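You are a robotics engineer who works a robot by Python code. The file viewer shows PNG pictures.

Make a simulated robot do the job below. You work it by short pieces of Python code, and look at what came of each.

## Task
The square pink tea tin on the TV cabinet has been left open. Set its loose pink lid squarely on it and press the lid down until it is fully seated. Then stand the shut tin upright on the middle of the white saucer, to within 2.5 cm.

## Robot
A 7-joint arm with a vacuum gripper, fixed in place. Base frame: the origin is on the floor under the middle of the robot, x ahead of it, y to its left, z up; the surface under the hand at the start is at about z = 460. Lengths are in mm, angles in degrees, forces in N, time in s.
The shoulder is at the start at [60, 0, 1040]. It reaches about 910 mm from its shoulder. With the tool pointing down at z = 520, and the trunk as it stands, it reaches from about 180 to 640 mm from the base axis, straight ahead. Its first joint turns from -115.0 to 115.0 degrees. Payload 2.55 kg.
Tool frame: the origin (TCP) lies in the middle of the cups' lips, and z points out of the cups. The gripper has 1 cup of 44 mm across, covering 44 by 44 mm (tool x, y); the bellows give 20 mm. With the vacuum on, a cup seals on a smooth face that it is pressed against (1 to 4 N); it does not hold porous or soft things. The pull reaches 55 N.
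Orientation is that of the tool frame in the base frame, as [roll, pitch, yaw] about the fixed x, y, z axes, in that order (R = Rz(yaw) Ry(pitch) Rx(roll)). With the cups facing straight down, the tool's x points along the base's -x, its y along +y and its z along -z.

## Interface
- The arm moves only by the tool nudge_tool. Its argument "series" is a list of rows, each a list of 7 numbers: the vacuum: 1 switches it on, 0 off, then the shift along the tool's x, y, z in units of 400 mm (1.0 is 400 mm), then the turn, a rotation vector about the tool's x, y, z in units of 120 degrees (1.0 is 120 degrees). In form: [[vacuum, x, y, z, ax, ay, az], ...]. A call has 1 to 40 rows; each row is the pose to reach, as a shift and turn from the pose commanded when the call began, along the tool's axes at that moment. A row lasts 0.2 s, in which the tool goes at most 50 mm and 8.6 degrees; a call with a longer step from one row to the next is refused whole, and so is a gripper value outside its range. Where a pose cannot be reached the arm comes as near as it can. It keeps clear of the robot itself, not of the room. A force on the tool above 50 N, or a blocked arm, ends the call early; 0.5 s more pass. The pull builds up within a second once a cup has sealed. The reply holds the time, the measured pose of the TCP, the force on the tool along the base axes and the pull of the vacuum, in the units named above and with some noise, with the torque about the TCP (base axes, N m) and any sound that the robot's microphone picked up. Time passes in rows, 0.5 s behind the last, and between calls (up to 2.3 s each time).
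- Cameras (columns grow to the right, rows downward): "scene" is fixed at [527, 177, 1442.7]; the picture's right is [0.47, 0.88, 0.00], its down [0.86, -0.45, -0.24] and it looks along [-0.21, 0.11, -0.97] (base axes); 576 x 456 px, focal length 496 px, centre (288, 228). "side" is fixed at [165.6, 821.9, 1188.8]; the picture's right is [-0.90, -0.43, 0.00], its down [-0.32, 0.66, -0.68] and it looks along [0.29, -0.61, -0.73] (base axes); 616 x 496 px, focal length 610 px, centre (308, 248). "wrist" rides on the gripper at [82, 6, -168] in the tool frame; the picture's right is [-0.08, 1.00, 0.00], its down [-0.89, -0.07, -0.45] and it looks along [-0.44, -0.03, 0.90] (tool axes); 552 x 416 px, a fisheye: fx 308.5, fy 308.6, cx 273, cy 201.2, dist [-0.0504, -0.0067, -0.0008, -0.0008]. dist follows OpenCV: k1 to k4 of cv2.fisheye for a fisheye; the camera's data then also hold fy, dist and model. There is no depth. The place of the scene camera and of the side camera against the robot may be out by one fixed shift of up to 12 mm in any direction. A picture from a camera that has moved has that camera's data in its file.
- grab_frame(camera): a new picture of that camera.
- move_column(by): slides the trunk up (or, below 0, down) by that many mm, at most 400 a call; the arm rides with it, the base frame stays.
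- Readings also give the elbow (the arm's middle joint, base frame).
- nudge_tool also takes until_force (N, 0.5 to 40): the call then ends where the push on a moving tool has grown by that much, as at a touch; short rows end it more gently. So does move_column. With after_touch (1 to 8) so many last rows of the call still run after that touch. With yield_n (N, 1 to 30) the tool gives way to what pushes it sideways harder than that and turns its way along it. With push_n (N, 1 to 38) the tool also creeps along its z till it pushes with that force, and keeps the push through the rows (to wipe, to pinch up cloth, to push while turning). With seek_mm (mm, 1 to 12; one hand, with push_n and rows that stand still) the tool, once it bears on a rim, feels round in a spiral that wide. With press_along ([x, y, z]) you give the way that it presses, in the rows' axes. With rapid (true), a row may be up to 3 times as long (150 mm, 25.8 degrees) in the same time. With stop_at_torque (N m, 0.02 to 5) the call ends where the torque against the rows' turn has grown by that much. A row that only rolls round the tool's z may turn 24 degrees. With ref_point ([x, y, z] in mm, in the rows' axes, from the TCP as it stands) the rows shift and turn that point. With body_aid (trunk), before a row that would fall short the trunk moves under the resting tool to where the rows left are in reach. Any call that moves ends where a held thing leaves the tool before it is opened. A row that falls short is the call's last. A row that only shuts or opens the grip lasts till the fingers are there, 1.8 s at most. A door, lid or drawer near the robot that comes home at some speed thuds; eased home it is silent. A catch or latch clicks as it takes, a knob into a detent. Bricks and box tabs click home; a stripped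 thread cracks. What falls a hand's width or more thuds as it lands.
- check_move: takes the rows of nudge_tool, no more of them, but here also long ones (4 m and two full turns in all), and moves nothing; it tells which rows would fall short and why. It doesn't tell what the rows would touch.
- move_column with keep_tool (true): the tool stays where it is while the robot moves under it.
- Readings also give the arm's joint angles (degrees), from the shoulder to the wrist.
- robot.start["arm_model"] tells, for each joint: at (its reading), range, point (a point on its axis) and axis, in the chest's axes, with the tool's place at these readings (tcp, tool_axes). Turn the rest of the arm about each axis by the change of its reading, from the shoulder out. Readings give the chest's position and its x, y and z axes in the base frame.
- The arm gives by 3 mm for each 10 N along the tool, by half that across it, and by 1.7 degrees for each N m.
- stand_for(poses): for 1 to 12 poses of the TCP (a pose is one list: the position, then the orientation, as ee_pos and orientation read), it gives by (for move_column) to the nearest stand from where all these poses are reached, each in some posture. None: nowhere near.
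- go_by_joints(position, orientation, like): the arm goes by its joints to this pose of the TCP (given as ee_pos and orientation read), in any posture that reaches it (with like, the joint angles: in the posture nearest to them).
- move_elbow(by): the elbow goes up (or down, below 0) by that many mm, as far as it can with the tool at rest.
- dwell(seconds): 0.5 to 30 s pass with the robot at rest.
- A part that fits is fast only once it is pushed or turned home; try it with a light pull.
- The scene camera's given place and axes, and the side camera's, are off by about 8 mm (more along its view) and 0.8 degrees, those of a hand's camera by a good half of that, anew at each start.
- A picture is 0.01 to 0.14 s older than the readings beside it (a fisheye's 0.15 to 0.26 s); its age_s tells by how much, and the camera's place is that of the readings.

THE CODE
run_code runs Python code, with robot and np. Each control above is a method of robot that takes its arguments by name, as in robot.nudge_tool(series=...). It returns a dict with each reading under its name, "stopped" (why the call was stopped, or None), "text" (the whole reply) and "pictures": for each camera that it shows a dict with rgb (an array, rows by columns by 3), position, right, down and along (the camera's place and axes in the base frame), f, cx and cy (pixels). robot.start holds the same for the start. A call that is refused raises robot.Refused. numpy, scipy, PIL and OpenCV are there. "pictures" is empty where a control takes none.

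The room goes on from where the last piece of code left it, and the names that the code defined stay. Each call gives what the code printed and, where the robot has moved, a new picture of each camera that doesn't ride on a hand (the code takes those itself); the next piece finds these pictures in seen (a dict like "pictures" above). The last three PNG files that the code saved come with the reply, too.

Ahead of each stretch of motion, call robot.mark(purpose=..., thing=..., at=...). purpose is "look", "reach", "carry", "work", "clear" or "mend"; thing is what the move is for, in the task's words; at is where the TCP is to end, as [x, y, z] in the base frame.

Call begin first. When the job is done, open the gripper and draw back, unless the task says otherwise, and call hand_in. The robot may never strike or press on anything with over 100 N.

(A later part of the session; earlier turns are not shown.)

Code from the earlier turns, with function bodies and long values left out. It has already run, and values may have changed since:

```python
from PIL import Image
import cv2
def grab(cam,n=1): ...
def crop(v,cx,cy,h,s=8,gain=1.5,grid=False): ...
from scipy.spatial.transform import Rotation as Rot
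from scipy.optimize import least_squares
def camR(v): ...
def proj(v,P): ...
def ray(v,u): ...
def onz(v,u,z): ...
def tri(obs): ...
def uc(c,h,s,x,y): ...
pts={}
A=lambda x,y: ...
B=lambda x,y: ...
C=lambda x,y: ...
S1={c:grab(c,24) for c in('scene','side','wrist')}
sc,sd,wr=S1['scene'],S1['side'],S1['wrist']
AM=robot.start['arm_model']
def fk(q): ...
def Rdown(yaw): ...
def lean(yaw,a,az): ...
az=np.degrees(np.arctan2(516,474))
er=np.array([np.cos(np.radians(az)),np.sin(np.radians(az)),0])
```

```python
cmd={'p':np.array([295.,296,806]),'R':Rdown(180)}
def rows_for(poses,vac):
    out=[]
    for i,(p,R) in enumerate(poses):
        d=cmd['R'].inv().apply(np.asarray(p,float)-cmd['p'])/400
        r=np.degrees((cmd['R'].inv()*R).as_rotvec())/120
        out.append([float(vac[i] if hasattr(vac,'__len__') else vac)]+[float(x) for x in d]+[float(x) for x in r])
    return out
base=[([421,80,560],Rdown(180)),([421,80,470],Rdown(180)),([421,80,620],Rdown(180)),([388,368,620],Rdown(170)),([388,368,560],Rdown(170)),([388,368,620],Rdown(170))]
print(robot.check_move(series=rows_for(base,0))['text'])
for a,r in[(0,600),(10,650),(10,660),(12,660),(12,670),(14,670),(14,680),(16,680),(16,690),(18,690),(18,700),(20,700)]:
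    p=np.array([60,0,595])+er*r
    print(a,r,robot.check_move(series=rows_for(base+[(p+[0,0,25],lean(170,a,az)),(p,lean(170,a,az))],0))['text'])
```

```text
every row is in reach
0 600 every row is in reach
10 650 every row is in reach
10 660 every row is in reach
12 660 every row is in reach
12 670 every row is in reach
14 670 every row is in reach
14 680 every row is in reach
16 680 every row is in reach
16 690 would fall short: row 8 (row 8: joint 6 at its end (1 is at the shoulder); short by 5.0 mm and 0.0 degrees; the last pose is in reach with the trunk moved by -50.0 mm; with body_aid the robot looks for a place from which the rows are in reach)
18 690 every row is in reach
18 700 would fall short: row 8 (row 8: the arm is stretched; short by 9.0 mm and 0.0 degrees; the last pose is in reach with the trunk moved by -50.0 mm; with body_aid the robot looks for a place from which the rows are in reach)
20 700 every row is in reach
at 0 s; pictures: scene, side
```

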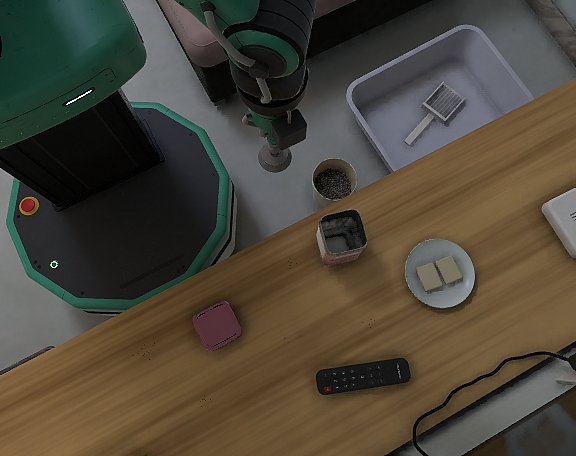

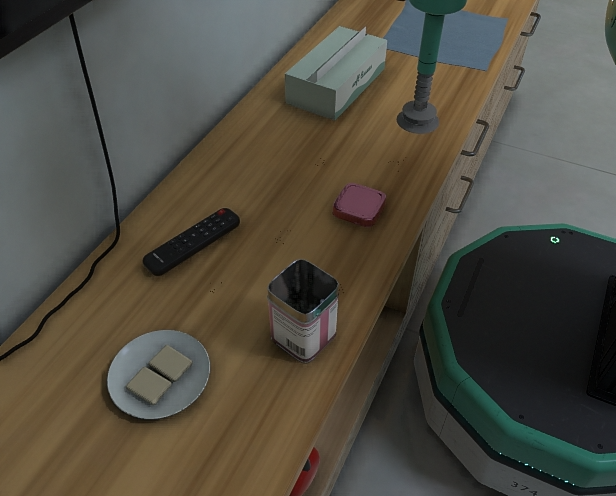

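```python
def adj(v,x):
    # x: shift (mm) and turn (deg) in the camera's own axes
    R=camR(v);w=dict(v);w['position']=v['position']+R.T@x[:3]
    R2=Rot.from_rotvec(np.radians(x[3:6])).as_matrix()@R
    w['right'],w['down'],w['along']=R2;return w
tcp_obs=[uc((275,155),35,9,312,330),uc((418,112),35,9,940-630,393),uc((265,195),45,7,1574-1260,298)]
keys=list(pts)
P0=np.array([tri(list(zip((sc,sd,wr),pts[k])))[0] for k in keys])
sig=np.array([8,8,12,.6,.6,.6]*2+[4,4,4,.35,.35,.35])
def res(x):
    cams=[adj(v,x[6*i:6*i+6]) for i,v in enumerate((sc,sd,wr))];Pp=x[18:].reshape(-1,3)
    r=[x[:18]/sig]
    for i,c in enumerate(cams):
        r.append(((proj(c,Pp)-np.array([pts[k][i] for k in keys]))/.5).ravel())
        r.append((proj(c,[295,296,806])[0]-tcp_obs[i])/.5)
    return np.concatenate(r)
o=least_squares(res,np.r_[np.zeros(18),P0.ravel()]);X0=o.x
print(o.cost,X0[:18].reshape(3,6));print(dict(zip(keys,X0[18:].reshape(-1,3))))
C=np.linalg.inv(o.jac.T@o.jac);print(np.sqrt(np.diag(C))[18:24])
def rsq(w,r,n=10,m=5):
    P=[];N=[]
    for k in range(4):
        Rk=Rot.from_euler('z',90*k,degrees=True).as_matrix()[:2,:2]
        for t in (np.arange(n)+.5)/n*2-1: P.append(Rk@[w/2,t*(w/2-r)]);N.append(Rk@[1,0])
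        for t in (np.arange(m)+.5)/m*np.pi/2: P.append(Rk@[w/2-r+r*np.cos(t),w/2-r+r*np.sin(t)]);N.append(Rk@[np.cos(t),np.sin(t)])
    return np.c_[np.array(P),np.zeros(len(P))],np.c_[np.array(N),np.zeros(len(P))]
def sq3(c,yaw,w,r,**k):
    P,N=rsq(w,r,**k);R=Rot.from_euler('z',yaw,degrees=True);return R.apply(P)+c
def circ(c,r,n=60,R=None):
    t=np.arange(n)/n*2*np.pi;P=np.c_[r*np.cos(t),r*np.sin(t),0*t]
    return (R.apply(P) if R is not None else P)+c
def over(v,curves,c3,h,size=630,gain=1.5,dots=None):
    cx,cy=proj(v,c3)[0];s=size/2/h;im=np.ascontiguousarray(crop(v,cx,cy,h,s,gain));im=cv2.resize(im,(size,size)) if im.shape[0]!=size else im
    cols=[(0,255,0),(255,255,0),(0,255,255),(255,0,0),(255,128,0)]
    for j,Cv in enumerate(curves):
        for u in (proj(v,Cv)-[cx-h,cy-h])*s: cv2.circle(im,(int(round(u[0])),int(round(u[1]))),2,cols[j%5],-1)
    if dots is not None:
        for u in (dots-[cx-h,cy-h])*s: cv2.circle(im,(int(round(u[0])),int(round(u[1]))),2,(255,0,0),-1)
    return im
cams=[adj(v,X0[6*i:6*i+6]) for i,v in enumerate((sc,sd,wr))]
L,T=X0[18:21],X0[21:24]
Image.fromarray(np.hstack([over(c,[sq3(L,0,78,12)],L,h) for c,h in zip(cams,(35,35,35))])).save('a.png')
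Image.fromarray(np.hstack([over(c,[sq3(T,-12,76,12),sq3(T-[0,0,115],-12,77,12)],T-[0,0,50],h) for c,h in zip(cams,(35,63,45))])).save('b.png')
p=np.array([295,296,806.])
Image.fromarray(np.hstack([over(c,[circ(p,22)],p,h) for c,h in zip(cams,(35,35,45))])).save('c.png')
```

```text
8.950747919854646 [[ 10.21  -0.28   7.64  -0.29  -0.36  -0.09]
 [ -3.55   4.74 -10.17   0.37   0.11   0.29]
 [  5.89   3.58   2.64   0.32  -0.16  -0.11]]
{'lid': array([422.73,  95.85, 469.95]), 'tin': array([390.85, 380.14, 568.38]), 's1': array([506.86, 492.01, 463.94]), 's2': array([554.32, 485.52, 465.24]), 's3': array([517.07, 568.3 , 463.94]), 's4': array([565.17, 564.11, 464.84]), 'sc': array([537.67, 528.79, 462.32])}
[2.62 3.45 6.3  1.78 1.56 4.07]
at 0 s; pictures: a.png, b.png, c.png
```

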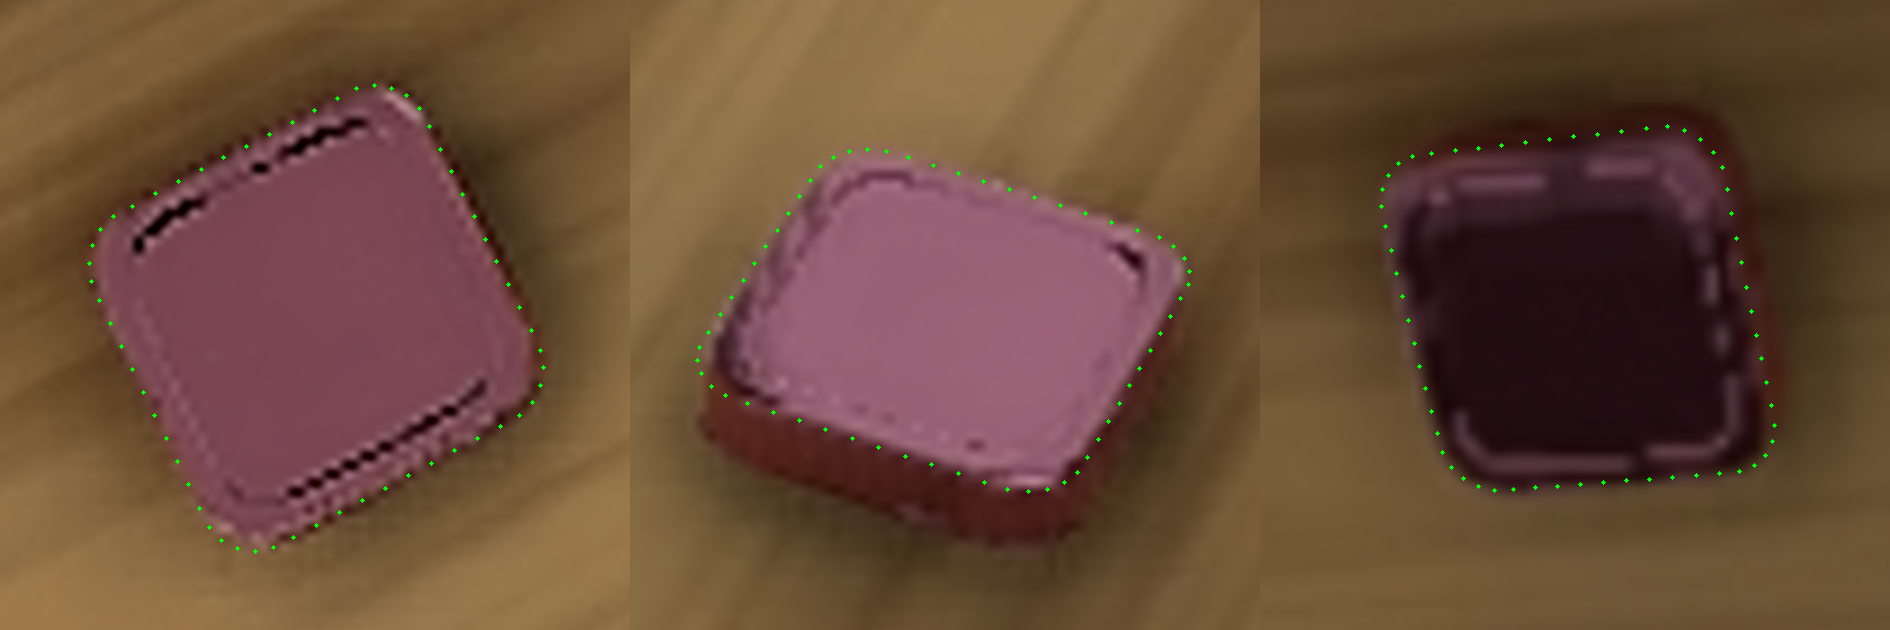

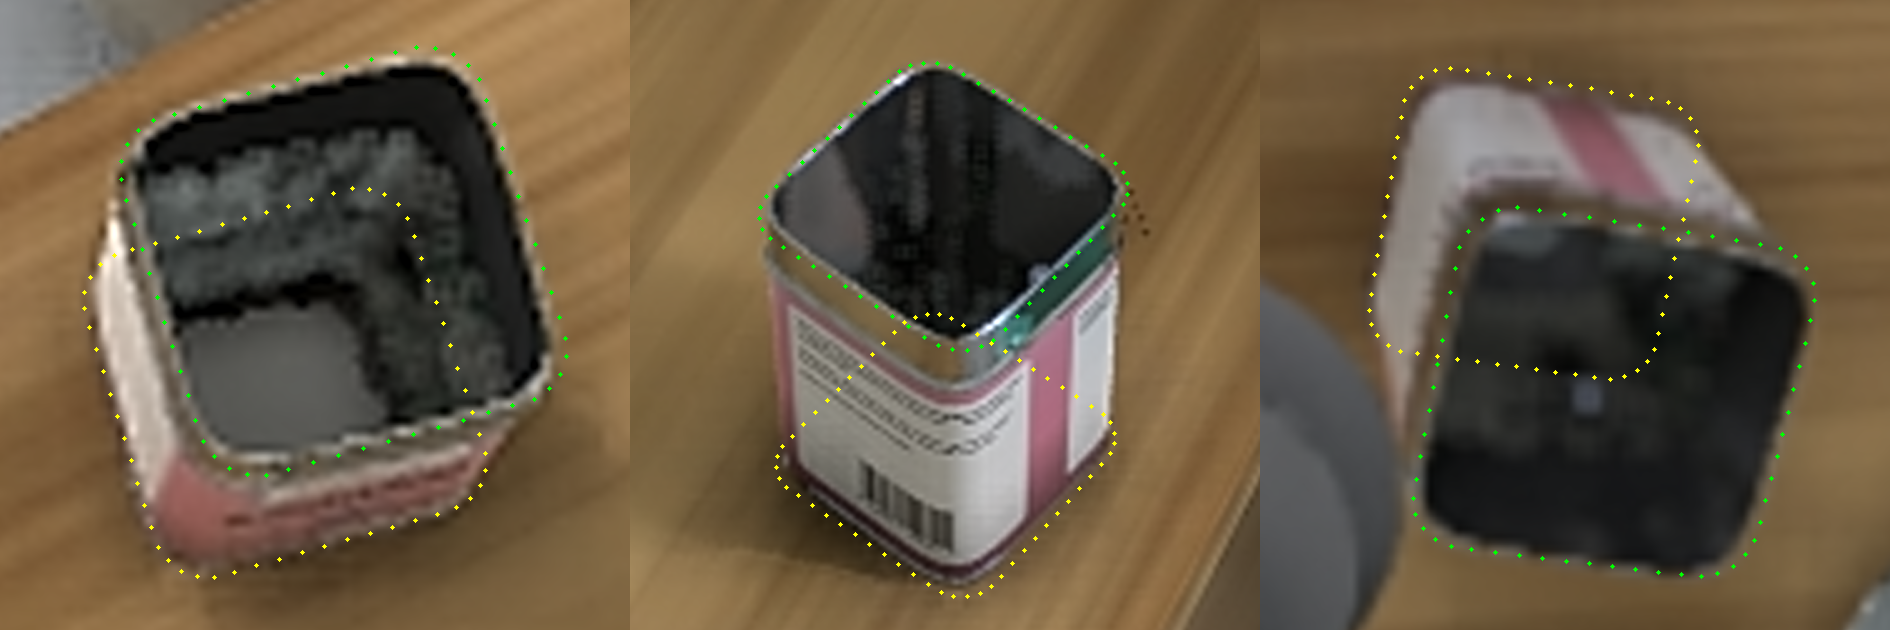

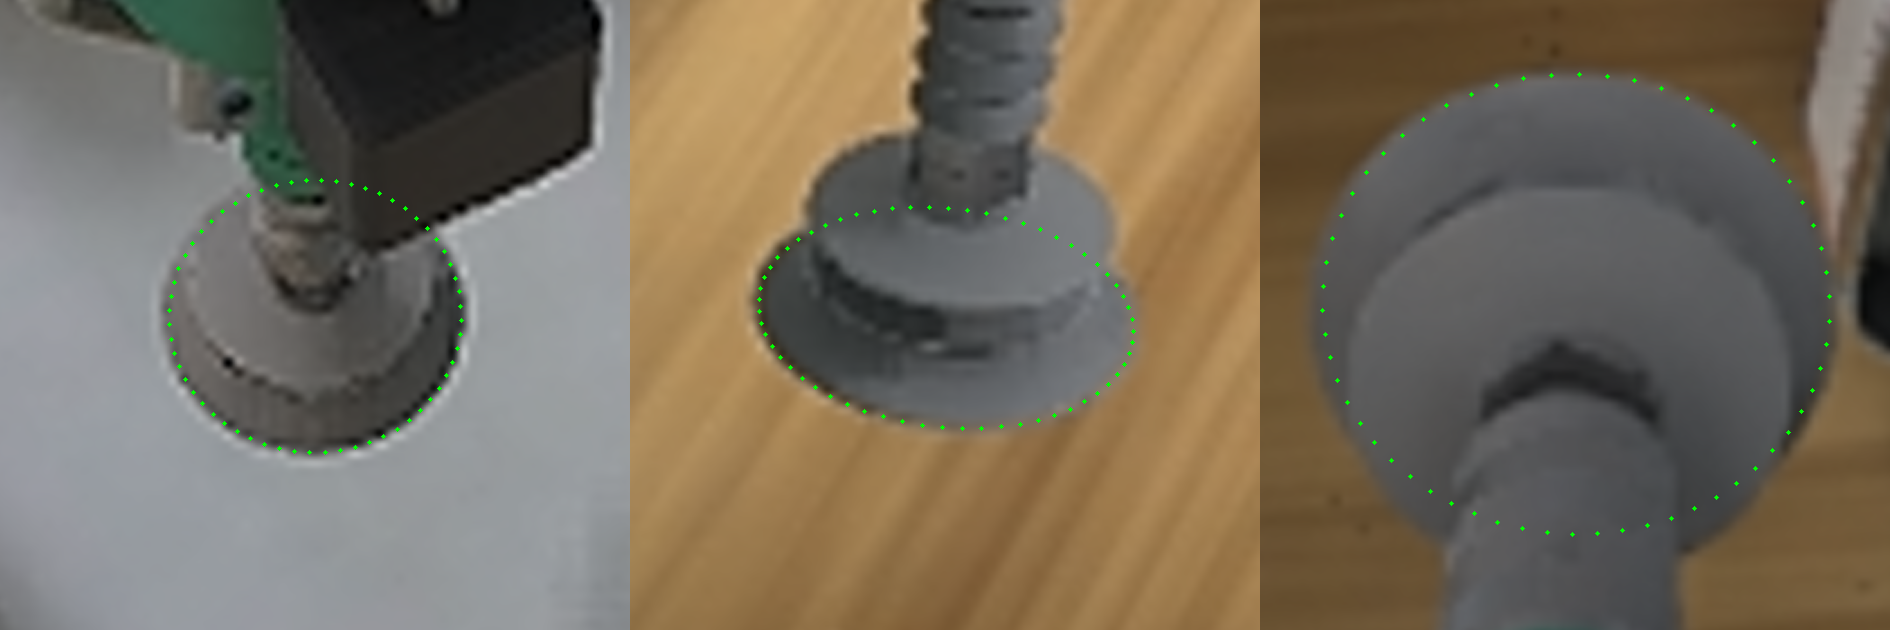

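```python
from scipy.spatial.transform import Slerp
from math import comb
def bez(ctrl,R1,step=44,rstep=7.5,R0=None,rwin=(0,1)):
    ctrl=np.array(ctrl,float);n=len(ctrl)-1;t=np.linspace(0,1,400)[:,None]
    B=sum(comb(n,i)*t**i*(1-t)**(n-i)*ctrl[i] for i in range(n+1))
    s=np.r_[0,np.cumsum(np.linalg.norm(np.diff(B,axis=0),axis=1))];Ln=s[-1]
    R0=R0 if R0 is not None else cmd['R'];sl=Slerp([0,1],Rot.concatenate([R0,R1]))
    for N in range(1,41):
        k=np.arange(N)+.5;v=np.minimum(1,np.minimum(k,N-k)/2.5);u=np.cumsum(v)/v.sum()
        ur=np.clip((u-rwin[0])/(rwin[1]-rwin[0]),0,1)
        if np.diff(np.r_[0,u]).max()*Ln<=step and np.diff(np.r_[0,ur]).max()*np.degrees((R0.inv()*R1).magnitude())<=rstep:break
    return [(np.array([np.interp(x*Ln,s,B[:,j]) for j in range(3)]),sl(y)) for x,y in zip(u,ur)]
def go(poses,vac,**k):
    r=robot.nudge_tool(series=rows_for(poses,vac),**k)
    if r['stopped'] or 'push_n' in k or 'yield_n' in k:
        cmd['p']=np.array(r['ee_pos'],float);cmd['R']=poses[-1][1]
    else: cmd['p']=np.array(poses[-1][0],float);cmd['R']=poses[-1][1]
    print(r['text']);return r
shots=[dict(p=np.array([295.,296,806]),R=Rot.from_euler('xyz',robot.start['orientation'],degrees=True),**S1)]
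def shot(r,n=10):
    d=dict(p=np.array(r['ee_pos']),R=Rot.from_euler('xyz',r['orientation'],degrees=True),**{c:grab(c,n) for c in('scene','side','wrist')});shots.append(d);return d
tgt=np.array([423,96,512.])
robot.mark(purpose='reach',thing='pink lid',at=[423,96,472])
r=go(bez([cmd['p'],[400,130,660],[423,96,580],tgt],Rdown(180)),0)
s=shot(r)
CN=('scene','side','wrist')
cams=[adj(s[c],X0[6*i:6*i+6]) for i,c in enumerate(CN)]
Image.fromarray(np.hstack([over(c,[sq3(L,0,76,12),circ(s['p'],22)],L+[0,0,15],h) for c,h in zip(cams,(35,45,80))])).save('a.png')
Image.fromarray(crop(s['wrist'],276,276,276,2,1.5)[:832]).save('b.png')
```

```text
time_s: 3.5
ee_pos: [423.0, 95.4, 513.3]
orientation: [-179.9, 0.0, 180.0]
contact_force: [-0.2, -0.2, 0.0]
moment: [0.01, -0.01, 0.02]
pull: 0.1
joint angles: [-14.7, 49.6, 47.2, 70.8, -0.1, 12.3, 14.8]
elbow: [321.1, 67.6, 1087.8]
joints allow a turn about the tool's z of: [150.0, -180.0]
trunk travel left (down, up): [-592.0, 398.0]
chest position: [0.6, 1.4, 1040.8]
chest axes: [[1.0, 0.0, -0.0011], [0.0, 1.0, -0.0016], [0.0011, 0.0016, 1.0]]
at 4 s; pictures: scene, side, a.png, b.png
```

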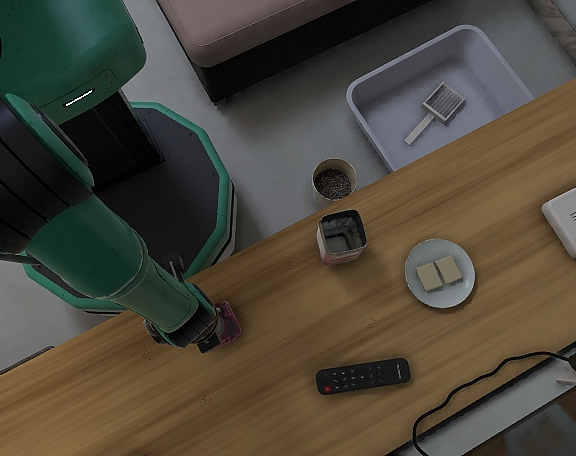

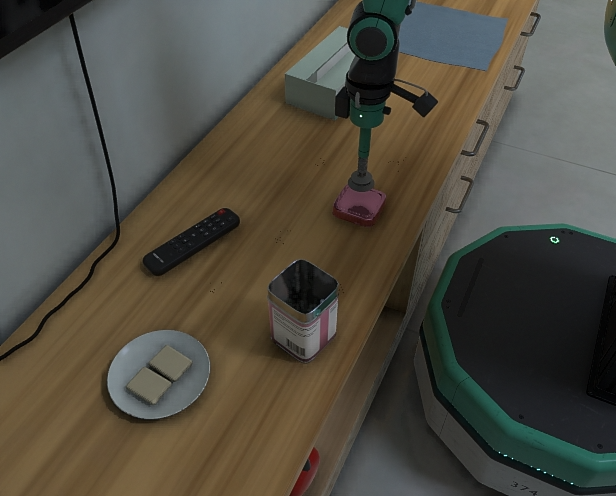

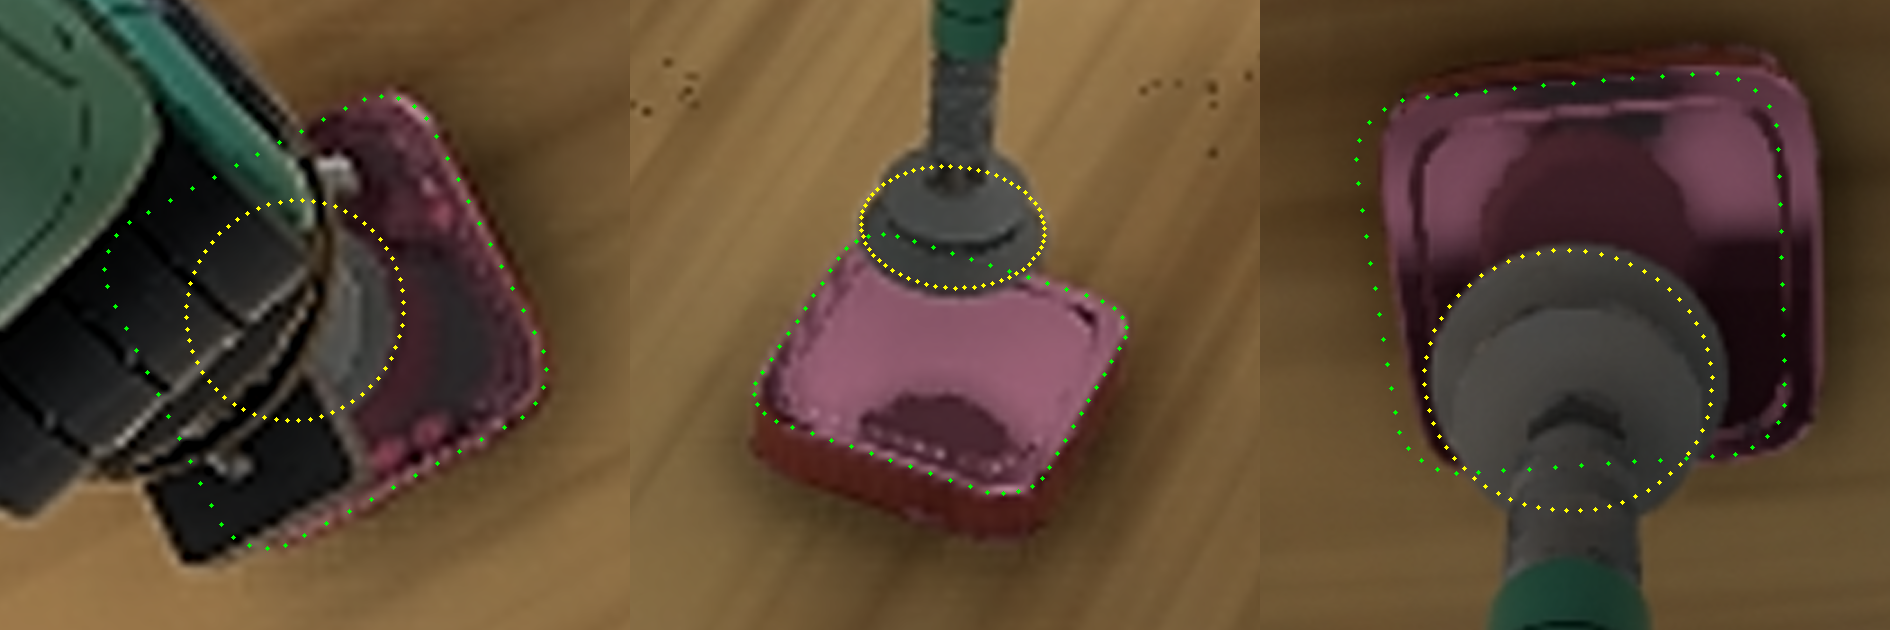

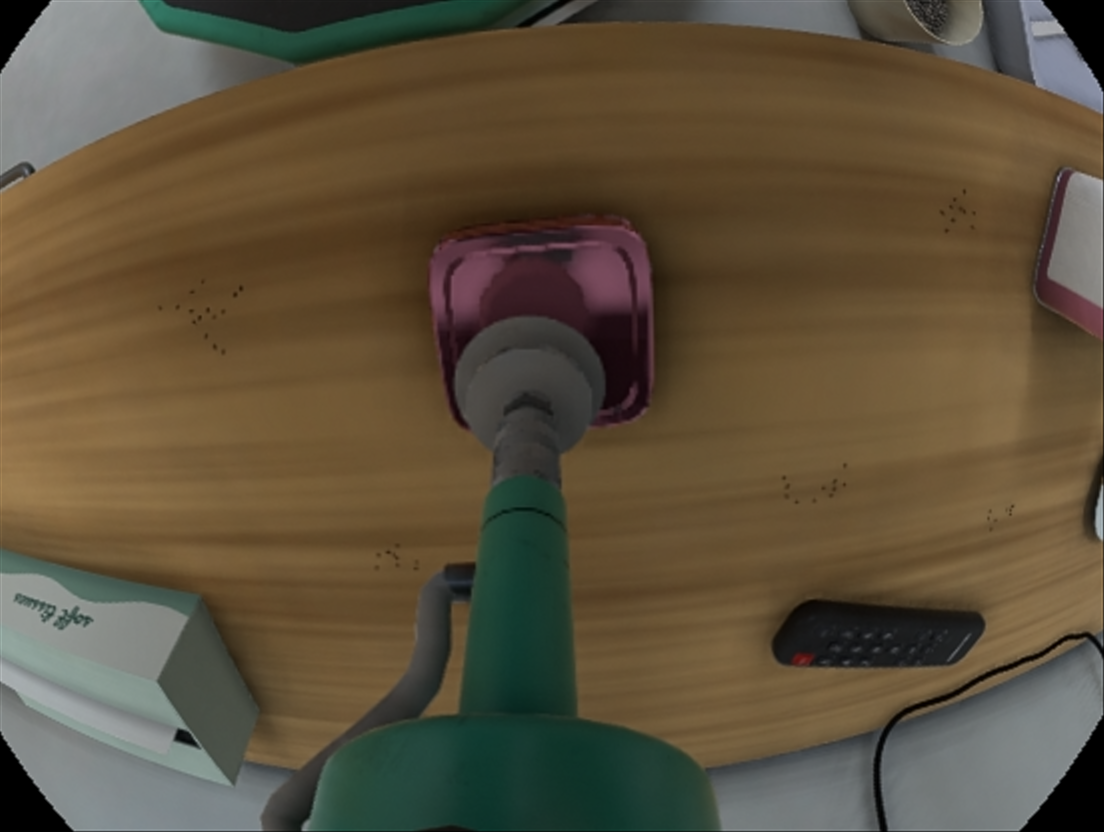

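```python
for s in shots:
    v=s['wrist'];print(s['p'],v['position'],s['R'].inv().apply(v['position']-s['p']));print(np.round(s['R'].inv().apply(camR(v))*1000,1))
for i in range(4):
    g=robot.grab_frame(camera='wrist');v=g['pictures']['wrist'];print(v['position'],v['along']*1000,v['age_s'],[k for k in g])
```

```text
[295. 296. 806.] [211.4 301.2 975.6] [  83.6     4.9  -169.61]
[[ -79.6  996.8   -1.1]
 [-892.3  -71.8 -445.6]
 [-444.3  -34.5  895.2]]
[423.   95.4 513.3] [339.5 102.5 681. ] [  83.5     6.81 -167.71]
[[ -77.7  997.    -0.1]
 [-892.8  -69.6 -445. ]
 [-443.7  -34.5  895.5]]
[339.5 102.5 681. ] [ 443.7  -36.  -895.5] 0.183 ['stopped', 'text', 'taken', 'pictures']
[339.5 102.5 681. ] [ 443.7  -36.  -895.5] 0.183 ['stopped', 'text', 'taken', 'pictures']
[339.5 102.5 681. ] [ 443.7  -36.  -895.5] 0.183 ['stopped', 'text', 'taken', 'pictures']
[339.5 102.5 681. ] [ 443.7  -36.  -895.5] 0.183 ['stopped', 'text', 'taken', 'pictures']
at 4 s; pictures: none, as the robot has not moved
```

```python
def rect(v,x0,x1,y0,y1,z,s=4,gain=1.5):
    xs=np.arange(x0,x1,1/s);ys=np.arange(y0,y1,1/s);Xg,Yg=np.meshgrid(xs,ys,indexing='ij')
    u=proj(v,np.c_[Xg.ravel(),Yg.ravel(),np.full(Xg.size,z)]).astype(np.float32)
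    im=cv2.remap(v['rgbf'],u[:,0].reshape(Xg.shape),u[:,1].reshape(Xg.shape),cv2.INTER_CUBIC)
    return np.clip(im*gain,0,255).astype(np.uint8)
V=[adj(shots[0]['scene'],X0[:6]),adj(shots[0]['side'],X0[6:12]),adj(shots[0]['wrist'],X0[12:18]),adj(shots[1]['wrist'],X0[12:18])]
cl=[onz(V[3],np.array(u)/2,457) for u in[(203,315),(395,558),(815,485),(957,210),(1000,516)]]
print(np.array(cl))
Image.fromarray(np.vstack([np.hstack([rect(v,int(c[0])-45,int(c[0])+45,int(c[1])-45,int(c[1])+45,457) for c in cl]) for v in V])).save('a.png')
```

```text
[[402.83 -44.44 457.  ]
 [535.96  19.05 457.  ]
 [510.64 224.08 457.  ]
 [377.18 285.34 457.  ]
 [555.67 369.44 457.  ]]
at 4 s; pictures: a.png
```

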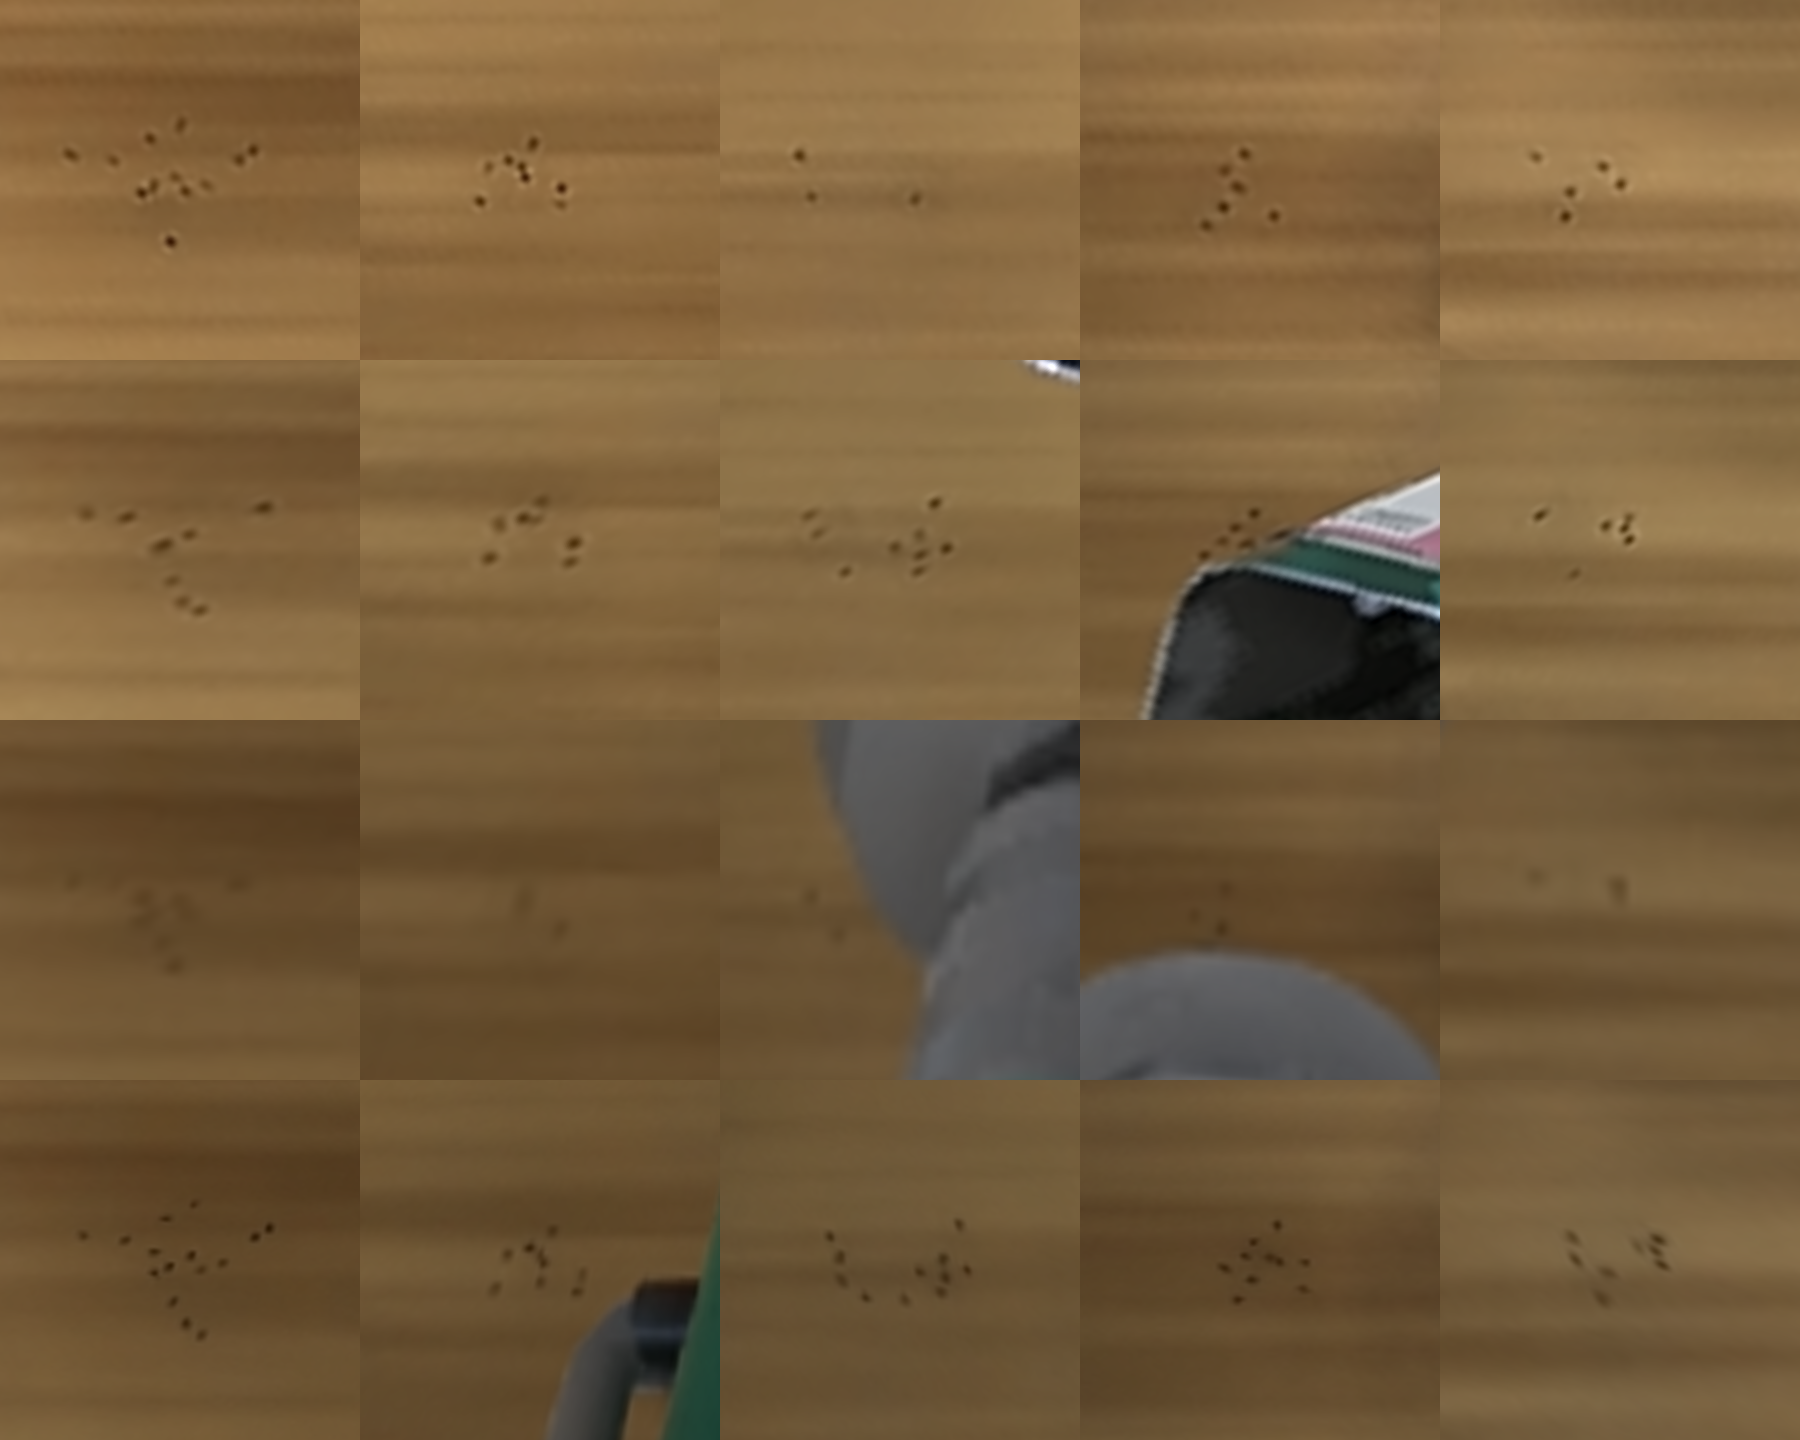

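```python
from scipy.ndimage import map_coordinates,gaussian_filter1d
M=[[(71,154),(86,513),(72,881),(83,1235)],[(113,160),(126,517),(124,1240)],[(253,150),(264,508),(269,1227)],[(170,241),(182,602),(173,966),(186,1323)],[(175,177),(189,534),(191,1255)],
[(533,143),(542,501),(552,1230)],[(480,201),(489,557),(495,1289)],[(561,204),(570,562),(560,928),(577,1291)],[(489,167),(499,524),(507,1254)],
[(799,155),(810,515),(830,1236)],[(811,197),(842,1280)],[(845,571),(838,935),(866,1297)],[(935,503),(959,1224)],[(946,548),(967,1270)],[(915,198),(920,555),(944,1277)],[(818,533),(811,896),(840,1256)],
[(1244,154),(1254,513),(1277,1225)],[(1225,170),(1235,527),(1226,888),(1254,1242)],[(1223,207),(1221,928),(1252,1280)],[(1206,225),(1237,1300)],[(1274,216),(1303,1289)],[(1204,555),(1194,915),(1224,1268)],
[(1536,157),(1540,515),(1536,877),(1572,1237)],[(1603,166),(1606,526),(1639,1247)],[(1621,184),(1629,540),(1661,1265)],[(1566,216),(1574,574),(1603,1299)]]
VK=[(0,'scene'),(0,'side'),(0,'wrist'),(1,'wrist')]
ties=[]
for m in M:
    t=[]
    for x,y in m:
        i,j=y//360,x//360;c=cl[j];Pw=[int(c[0])-45+(y%360)/4,int(c[1])-45+(x%360)/4,457]
        t.append((VK[i],proj(V[i],Pw)[0]))
    ties.append(t)
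Wp=np.array([82.5,6,-168.]);WR=shots[1]['R'].inv().apply(camR(shots[1]['wrist']))*.5+shots[0]['R'].inv().apply(camR(shots[0]['wrist']))*.5
def toolpose0(s):
    v=s['wrist'];Rc=Rot.from_matrix(camR(v).T@WR);R=Rot.concatenate([Rc,s['R']]).mean()
    return (s['p']+v['position']-R.apply(Wp))/2,R
par=dict(scene=X0[:6].copy(),side=X0[6:12].copy(),wrist=X0[12:18].copy(),tz=np.array([457.]),lid=np.array([423,99,472,0,76,13.]),tin=np.array([391,381,568,-12,73,12.]),cup=np.array([22.3]),sau=np.array([538,529,464,66.]),t0=np.zeros(6),t1=np.zeros(6),ff=np.zeros(3))
prior=dict(scene=(0,sig[:6]),side=(0,sig[:6]),wrist=(0,sig[12:]),t0=(0,np.array([.6,.6,.6,.08,.08,.08])),t1=(0,np.array([.6,.6,.6,.08,.08,.08])),cup=(22.2,.3),ff=(0,.3))
def tool(par,i):
    s=shots[i]
    if 'tp' not in s:s['tp']=toolpose0(s)
    p,R=s['tp'];x=par.get('t%d'%i,np.zeros(6));return p+x[:3],Rot.from_rotvec(np.radians(x[3:]))*R
def cam(par,k):
    i,c=k;v=dict(shots[i][c]);f=1+par['ff'][CN.index(c)]/100;v['f']*=f
    if c=='wrist':
        v['fy']*=f;p,R=tool(par,i);v['position']=p+R.apply(Wp);v['right'],v['down'],v['along']=R.apply(WR)
    return adj(v,par[c])
def curve(par,name,i):
    if name=='lid':l=par['lid'];return sq3(l[:3],*l[3:])
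    if name=='tin':l=par['tin'];return sq3(l[:3],*l[3:])
    if name=='sau':l=par['sau'];return circ(l[:3],l[3])
    if name=='cup':p,R=tool(par,i);return circ(p,par['cup'][0],R=R)
    return extra[name](par,i)
extra={}
def edges(par,k,name,idx,rad=2.5,mode='col'):
    v=cam(par,k);u=proj(v,curve(par,name,k[0]));t=np.roll(u,-1,0)-np.roll(u,1,0);n=np.c_[t[:,1],-t[:,0]];n/=np.linalg.norm(n,axis=1)[:,None]
    n*=np.sign(((u-u.mean(0))*n).sum(1))[:,None]
    d=np.arange(-rad,rad+.01,.1);out=[]
    for j in idx:
        tt=np.array([-n[j,1],n[j,0]]);pr=0
        for o in(-1,-.5,0,.5,1):
            q=u[j]+o*tt+d[:,None]*n[j];pr=pr+np.stack([map_coordinates(v['rgbf'][...,c],[q[:,1],q[:,0]],order=1) for c in range(3)],1)/5
        g=gaussian_filter1d(pr,4,axis=0,order=1,mode='nearest')*10
        if mode=='col':e=np.linalg.norm(g,axis=1)
        elif mode=='up':e=g.mean(1)
        elif mode=='pink':e=g[:,1]-.5*(g[:,0]+g[:,2]);e=e*3
        elif mode=='wood':e=(g[:,0]-g[:,2])*1.5
        a=int(np.argmax(e))
        if 1<a<len(d)-2 and e[a]>4:out.append((j,u[j]+d[a]*n[j],n[j]))
    return dict(k=k,name=name,j=np.array([o[0] for o in out],int),u=np.array([o[1] for o in out]).reshape(-1,2),n=np.array([o[2] for o in out]).reshape(-1,2))
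def solve(par,E,free,ties=ties,verbose=True):
    sz=np.cumsum([0]+[len(par[k]) for k in free])
    def un(x):
        p=dict(par);p.update({k:x[sz[i]:sz[i+1]] for i,k in enumerate(free)});return p
    def f(x,show=False):
        p=un(x);cc={};r=[]
        def gc(k):
            if k not in cc:cc[k]=cam(p,k)
            return cc[k]
        for k in free:
            if k in prior:r.append((p[k]-prior[k][0])/prior[k][1])
        rt=[]
        for t in ties:
            Q=np.array([onz(gc(k),u,p['tz'][0]+.5) for k,u in t]);w=np.array([gc(k)['f']/np.linalg.norm(q-gc(k)['position'])*abs(q[2]-gc(k)['position'][2])**.5/np.linalg.norm(q-gc(k)['position'])**.5 for (k,u),q in zip(t,Q)])
            m=(Q*w[:,None]**2).sum(0)/(w**2).sum();rt.append((((Q-m)*w[:,None])[:,:2]/.35).ravel())
        r+=rt
        if show and rt:print('ties',np.concatenate(rt).std()*.35)
        for e in E:
            d=((proj(gc(e['k']),curve(p,e['name'],e['k'][0])[e['j']])-e['u'])*e['n']).sum(1);r.append(d/.7)
            if show:print(e['k'],e['name'],len(d),d.mean().round(2),d.std().round(2))
        return np.concatenate(r)
    o=least_squares(f,np.concatenate([par[k] for k in free]),loss='soft_l1',f_scale=2,x_scale='jac',max_nfev=15)
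    if verbose:
        f(o.x,True);sd_=np.sqrt(np.diag(np.linalg.pinv(o.jac.T@o.jac)))
        for i,k in enumerate(free):print(k,o.x[sz[i]:sz[i+1]],'+-',sd_[sz[i]:sz[i+1]])
    return un(o.x)
al=range(60)
def sel(par,k,name,fn):
    v=cam(par,k);u=proj(v,curve(par,name,k[0]));d=u-u.mean(0);return [j for j in range(len(u)) if fn(u[j],d[j]/np.linalg.norm(d[j]))]
def cupE(par,rad):
    return [edges(par,(0,'scene'),'cup',sel(par,(0,'scene'),'cup',lambda u,d:d[1]>-.2),rad),edges(par,(0,'side'),'cup',sel(par,(0,'side'),'cup',lambda u,d:d[1]>-.1),rad),
     edges(par,(1,'side'),'cup',sel(par,(1,'side'),'cup',lambda u,d:d[1]>0),rad),edges(par,(0,'wrist'),'cup',sel(par,(0,'wrist'),'cup',lambda u,d:d[1]<.2),rad)]
par=solve(par,cupE(par,3),['scene','side','wrist','tz','cup','t0','t1'],verbose=False)
def allE(par,rad):
    E=cupE(par,rad)
    E+=[edges(par,(0,'scene'),'lid',al,rad,'wood'),edges(par,(0,'side'),'lid',al,rad),edges(par,(1,'wrist'),'lid',sel(par,(1,'wrist'),'lid',lambda u,d:np.hypot(*(u-[265,194]))>42),rad*1.5,'wood')]
    E+=[edges(par,(0,c),'tin',al,rad,'up') for c in CN]+[edges(par,(0,c),'sau',al,rad) for c in CN]
    return E
cs=[cam(par,(0,c)) for c in CN]
for k,n in(('lid','lid'),('tin','tin'),('sc','sau')):par[n][:3]=tri(list(zip(cs,pts[k])))[0]
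fr=['scene','side','wrist','tz','cup','t0','t1','lid','tin','sau','ff']
par=solve(par,allE(par,3),fr,verbose=False);E0=allE(par,1.8);par=solve(par,E0,fr)
def show(par,E,items,fn):
    ims=[]
    for k,name,h in items:
        Cv=curve(par,name,k[0]);d=[e['u'] for e in E if e['k']==k and e['name']==name]
        ims.append(over(cam(par,k),[Cv],Cv.mean(0),h,dots=d[0] if d else None))
    Image.fromarray(np.hstack(ims)).save(fn)
show(par,E0,[((0,'scene'),'lid',30),((0,'side'),'lid',32),((1,'wrist'),'lid',65)],'a.png')
show(par,E0,[((0,'scene'),'tin',30),((0,'side'),'tin',42),((0,'wrist'),'tin',35)],'b.png')
```

```text
ties 0.12540223545952012
(0, 'scene') cup 34 -0.01 0.12
(0, 'side') cup 33 0.09 0.17
(1, 'side') cup 30 -0.12 0.39
(0, 'wrist') cup 34 -0.07 0.51
(0, 'scene') lid 49 -0.04 0.66
(0, 'side') lid 60 0.17 0.6
(1, 'wrist') lid 35 -0.08 0.46
(0, 'scene') tin 60 -0.02 0.18
(0, 'side') tin 60 0.03 0.22
(0, 'wrist') tin 59 -0.0 0.25
(0, 'scene') sau 60 0.03 0.16
(0, 'side') sau 60 -0.02 0.12
(0, 'wrist') sau 60 0.01 0.25
scene [ 9.34 -0.72 19.48 -0.39 -0.41  0.12] +- [2.12 2.13 3.64 0.15 0.15 0.18]
side [ 0.63  1.79 -1.25  0.45  0.22  0.55] +- [2.04 1.4  3.33 0.09 0.12 0.17]
wrist [ 4.21  3.23  5.44  0.16 -0.32 -0.1 ] +- [0.36 0.35 0.8  0.1  0.11 0.18]
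tz [460.34] +- [0.8]
cup [22.36] +- [0.11]
t0 [0.18 0.02 0.16 0.01 0.   0.01] +- [0.55 0.55 0.57 0.07 0.07 0.06]
t1 [-0.18 -0.07 -0.12 -0.   -0.01 -0.01] +- [0.56 0.55 0.57 0.07 0.07 0.06]
lid [419.8   99.84 476.57  -0.03  74.41  12.44] +- [0.62 0.59 0.8  0.37 0.3  0.65]
tin [388.31 378.74 573.19 -14.43  70.61  14.26] +- [0.83 0.7  0.67 0.45 0.29 0.63]
sau [530.84 524.9  473.76  67.79] +- [1.47 1.21 0.95 0.22]
ff [0.07 0.03 0.04] +- [0.29 0.27 0.17]
at 4 s; pictures: a.png, b.png
```

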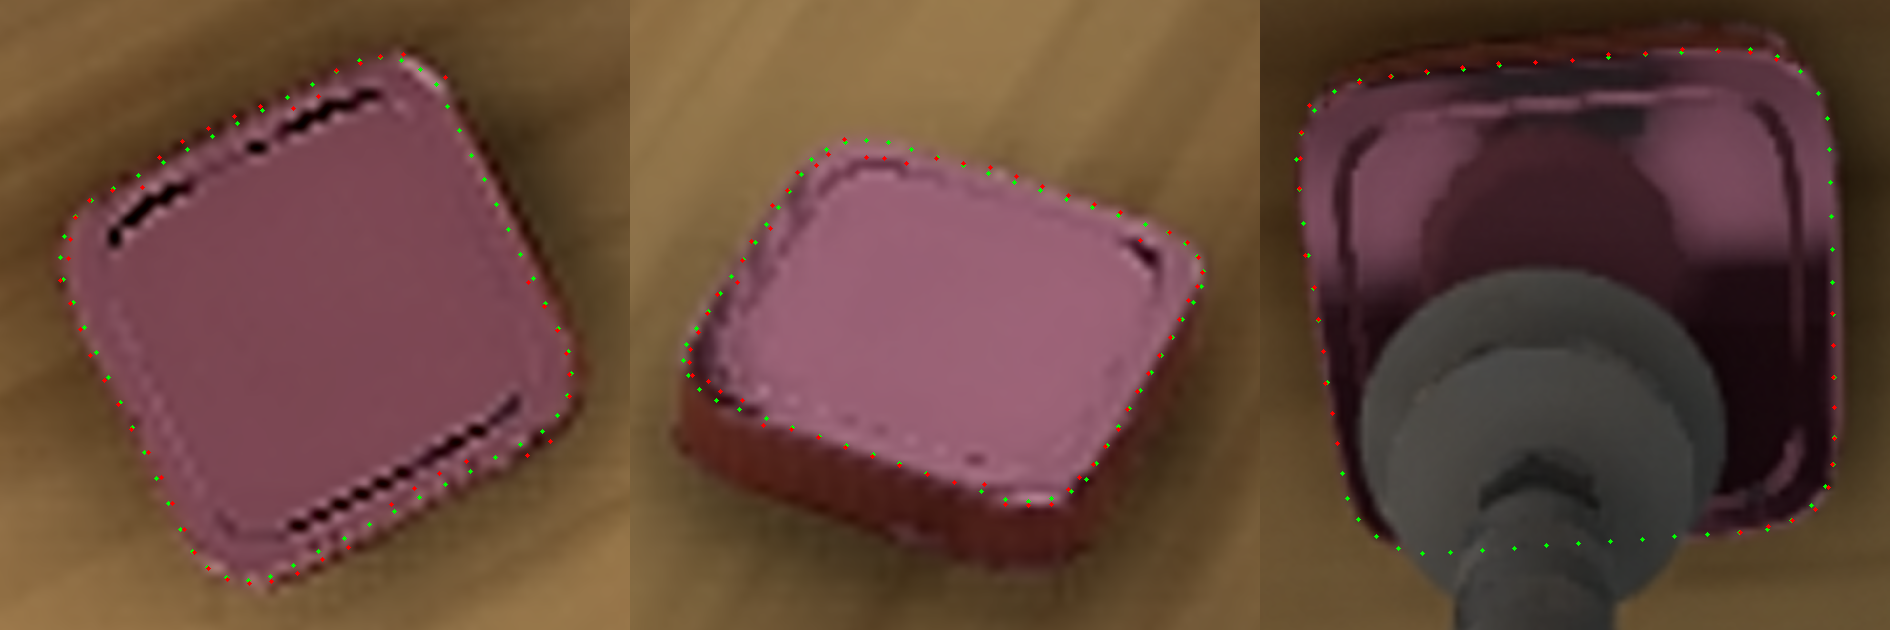

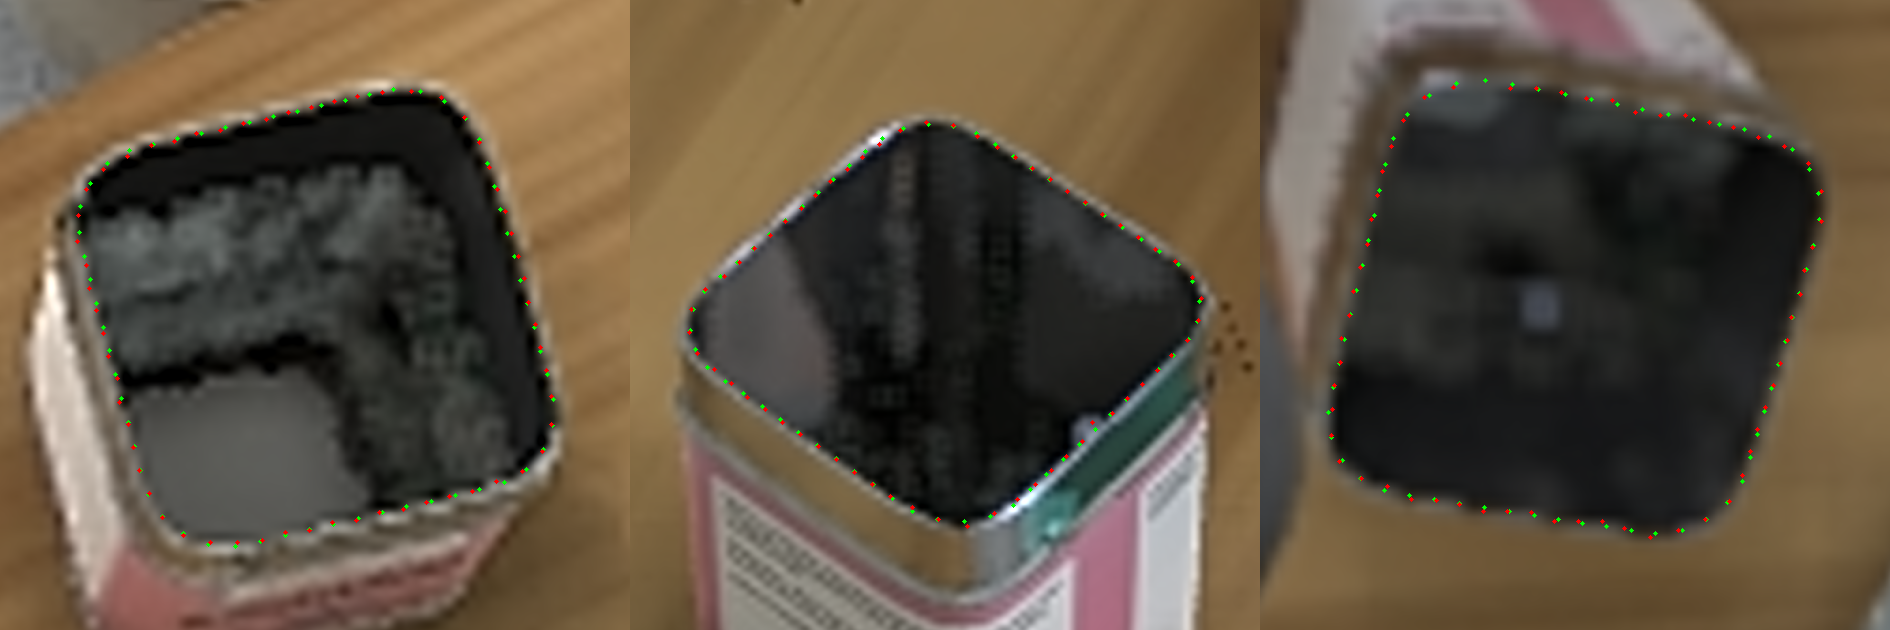

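```python
cs=[cam(par,(0,c)) for c in CN]
for k in('s1','s2','s3','s4'):print(k,tri(list(zip(cs,pts[k]))))
print(tool(par,1)[0],cmd['p'])
robot.mark(purpose='reach',thing='pink lid',at=[420,100,475])
R=Rdown(180)
r=go([([421,98.6,502],R),([419.8,100.1,492],R),([419.8,100.1,484],R)]+[([419.8,100.1,z],R) for z in np.arange(481,465,-3.)],1,until_force=3)
```

```text
s1 (array([501.7, 489.7, 468.8]), [array([-0.2,  0. ]), array([0.2, 0.3]), array([0.1, 0.4])])
s2 (array([548.6, 483.5, 470. ]), [array([-0. , -0.2]), array([-0.1,  0.1]), array([-0.2,  0.1])])
s3 (array([511.9, 564.8, 469. ]), [array([-0.4, -0. ]), array([-0.7, -0.3]), array([ 0.2, -0.3])])
s4 (array([559. , 560.7, 469.9]), [array([0.2, 0.2]), array([ 0.1, -0.4]), array([ 0.2, -0.3])])
[422.3   95.73 513.03] [423.  96. 512.]
time_s: 5.6
ee_pos: [418.0, 100.1, 486.0]
orientation: [-179.8, 0.0, -179.9]
contact_force: [-0.2, 0.0, 0.9]
moment: [0.01, 0.0, 0.02]
pull: 54.7
joint angles: [-15.5, 55.5, 46.5, 66.5, -0.4, 11.6, 15.9]
elbow: [326.4, 74.0, 1061.6]
joints allow a turn about the tool's z of: [150.0, -180.0]
trunk travel left (down, up): [-592.0, 398.0]
chest position: [-2.6, 1.6, 1040.3]
chest axes: [[1.0, 0.0, 0.0018], [0.0, 1.0, -0.0009], [-0.0018, 0.0009, 1.0]]
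stopped in row 5: the force on the tool changed by as much as was asked; the commanded pose now lies on the row's line, as far along as the tool got
at 6 s; pictures: scene, side
```

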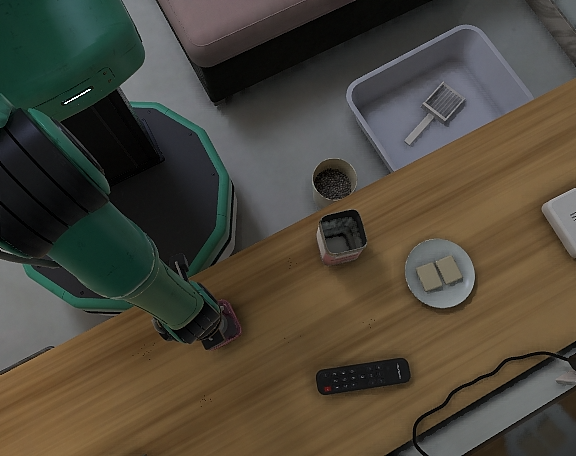

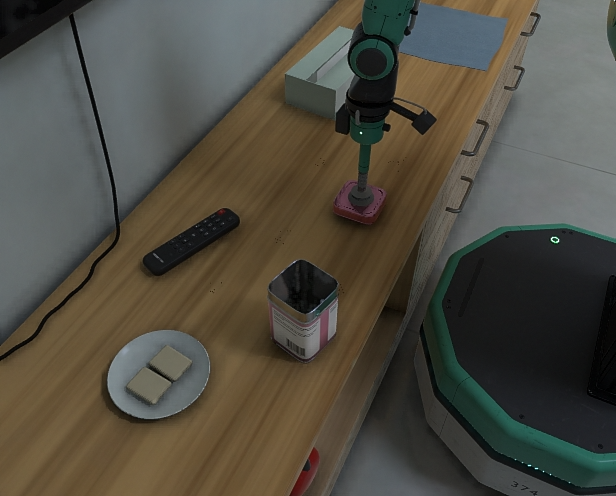

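```python
s=shot(r);i=2
print(s['p'],tool(par,2)[0],s['wrist']['position']-s['R'].apply(Wp))
l=par['lid']
Image.fromarray(np.hstack([over(cam(par,(2,c)),[sq3(l[:3],*l[3:]),curve(par,'cup',2)],l[:3],h) for c,h in zip(CN,(35,40,85))])).save('a.png')
Image.fromarray(np.hstack([crop(shots[j]['wrist'],265,200,90,5) for j in(1,2)])).save('b.png')
Image.fromarray(np.hstack([crop(shots[j]['side'],362,170,65,7) for j in(1,2)])).save('c.png')
```

```text
[418.  100.1 486. ] [419.06 100.03 486.74] [420.21 100.06 487.52]
at 6 s; pictures: a.png, b.png, c.png
```

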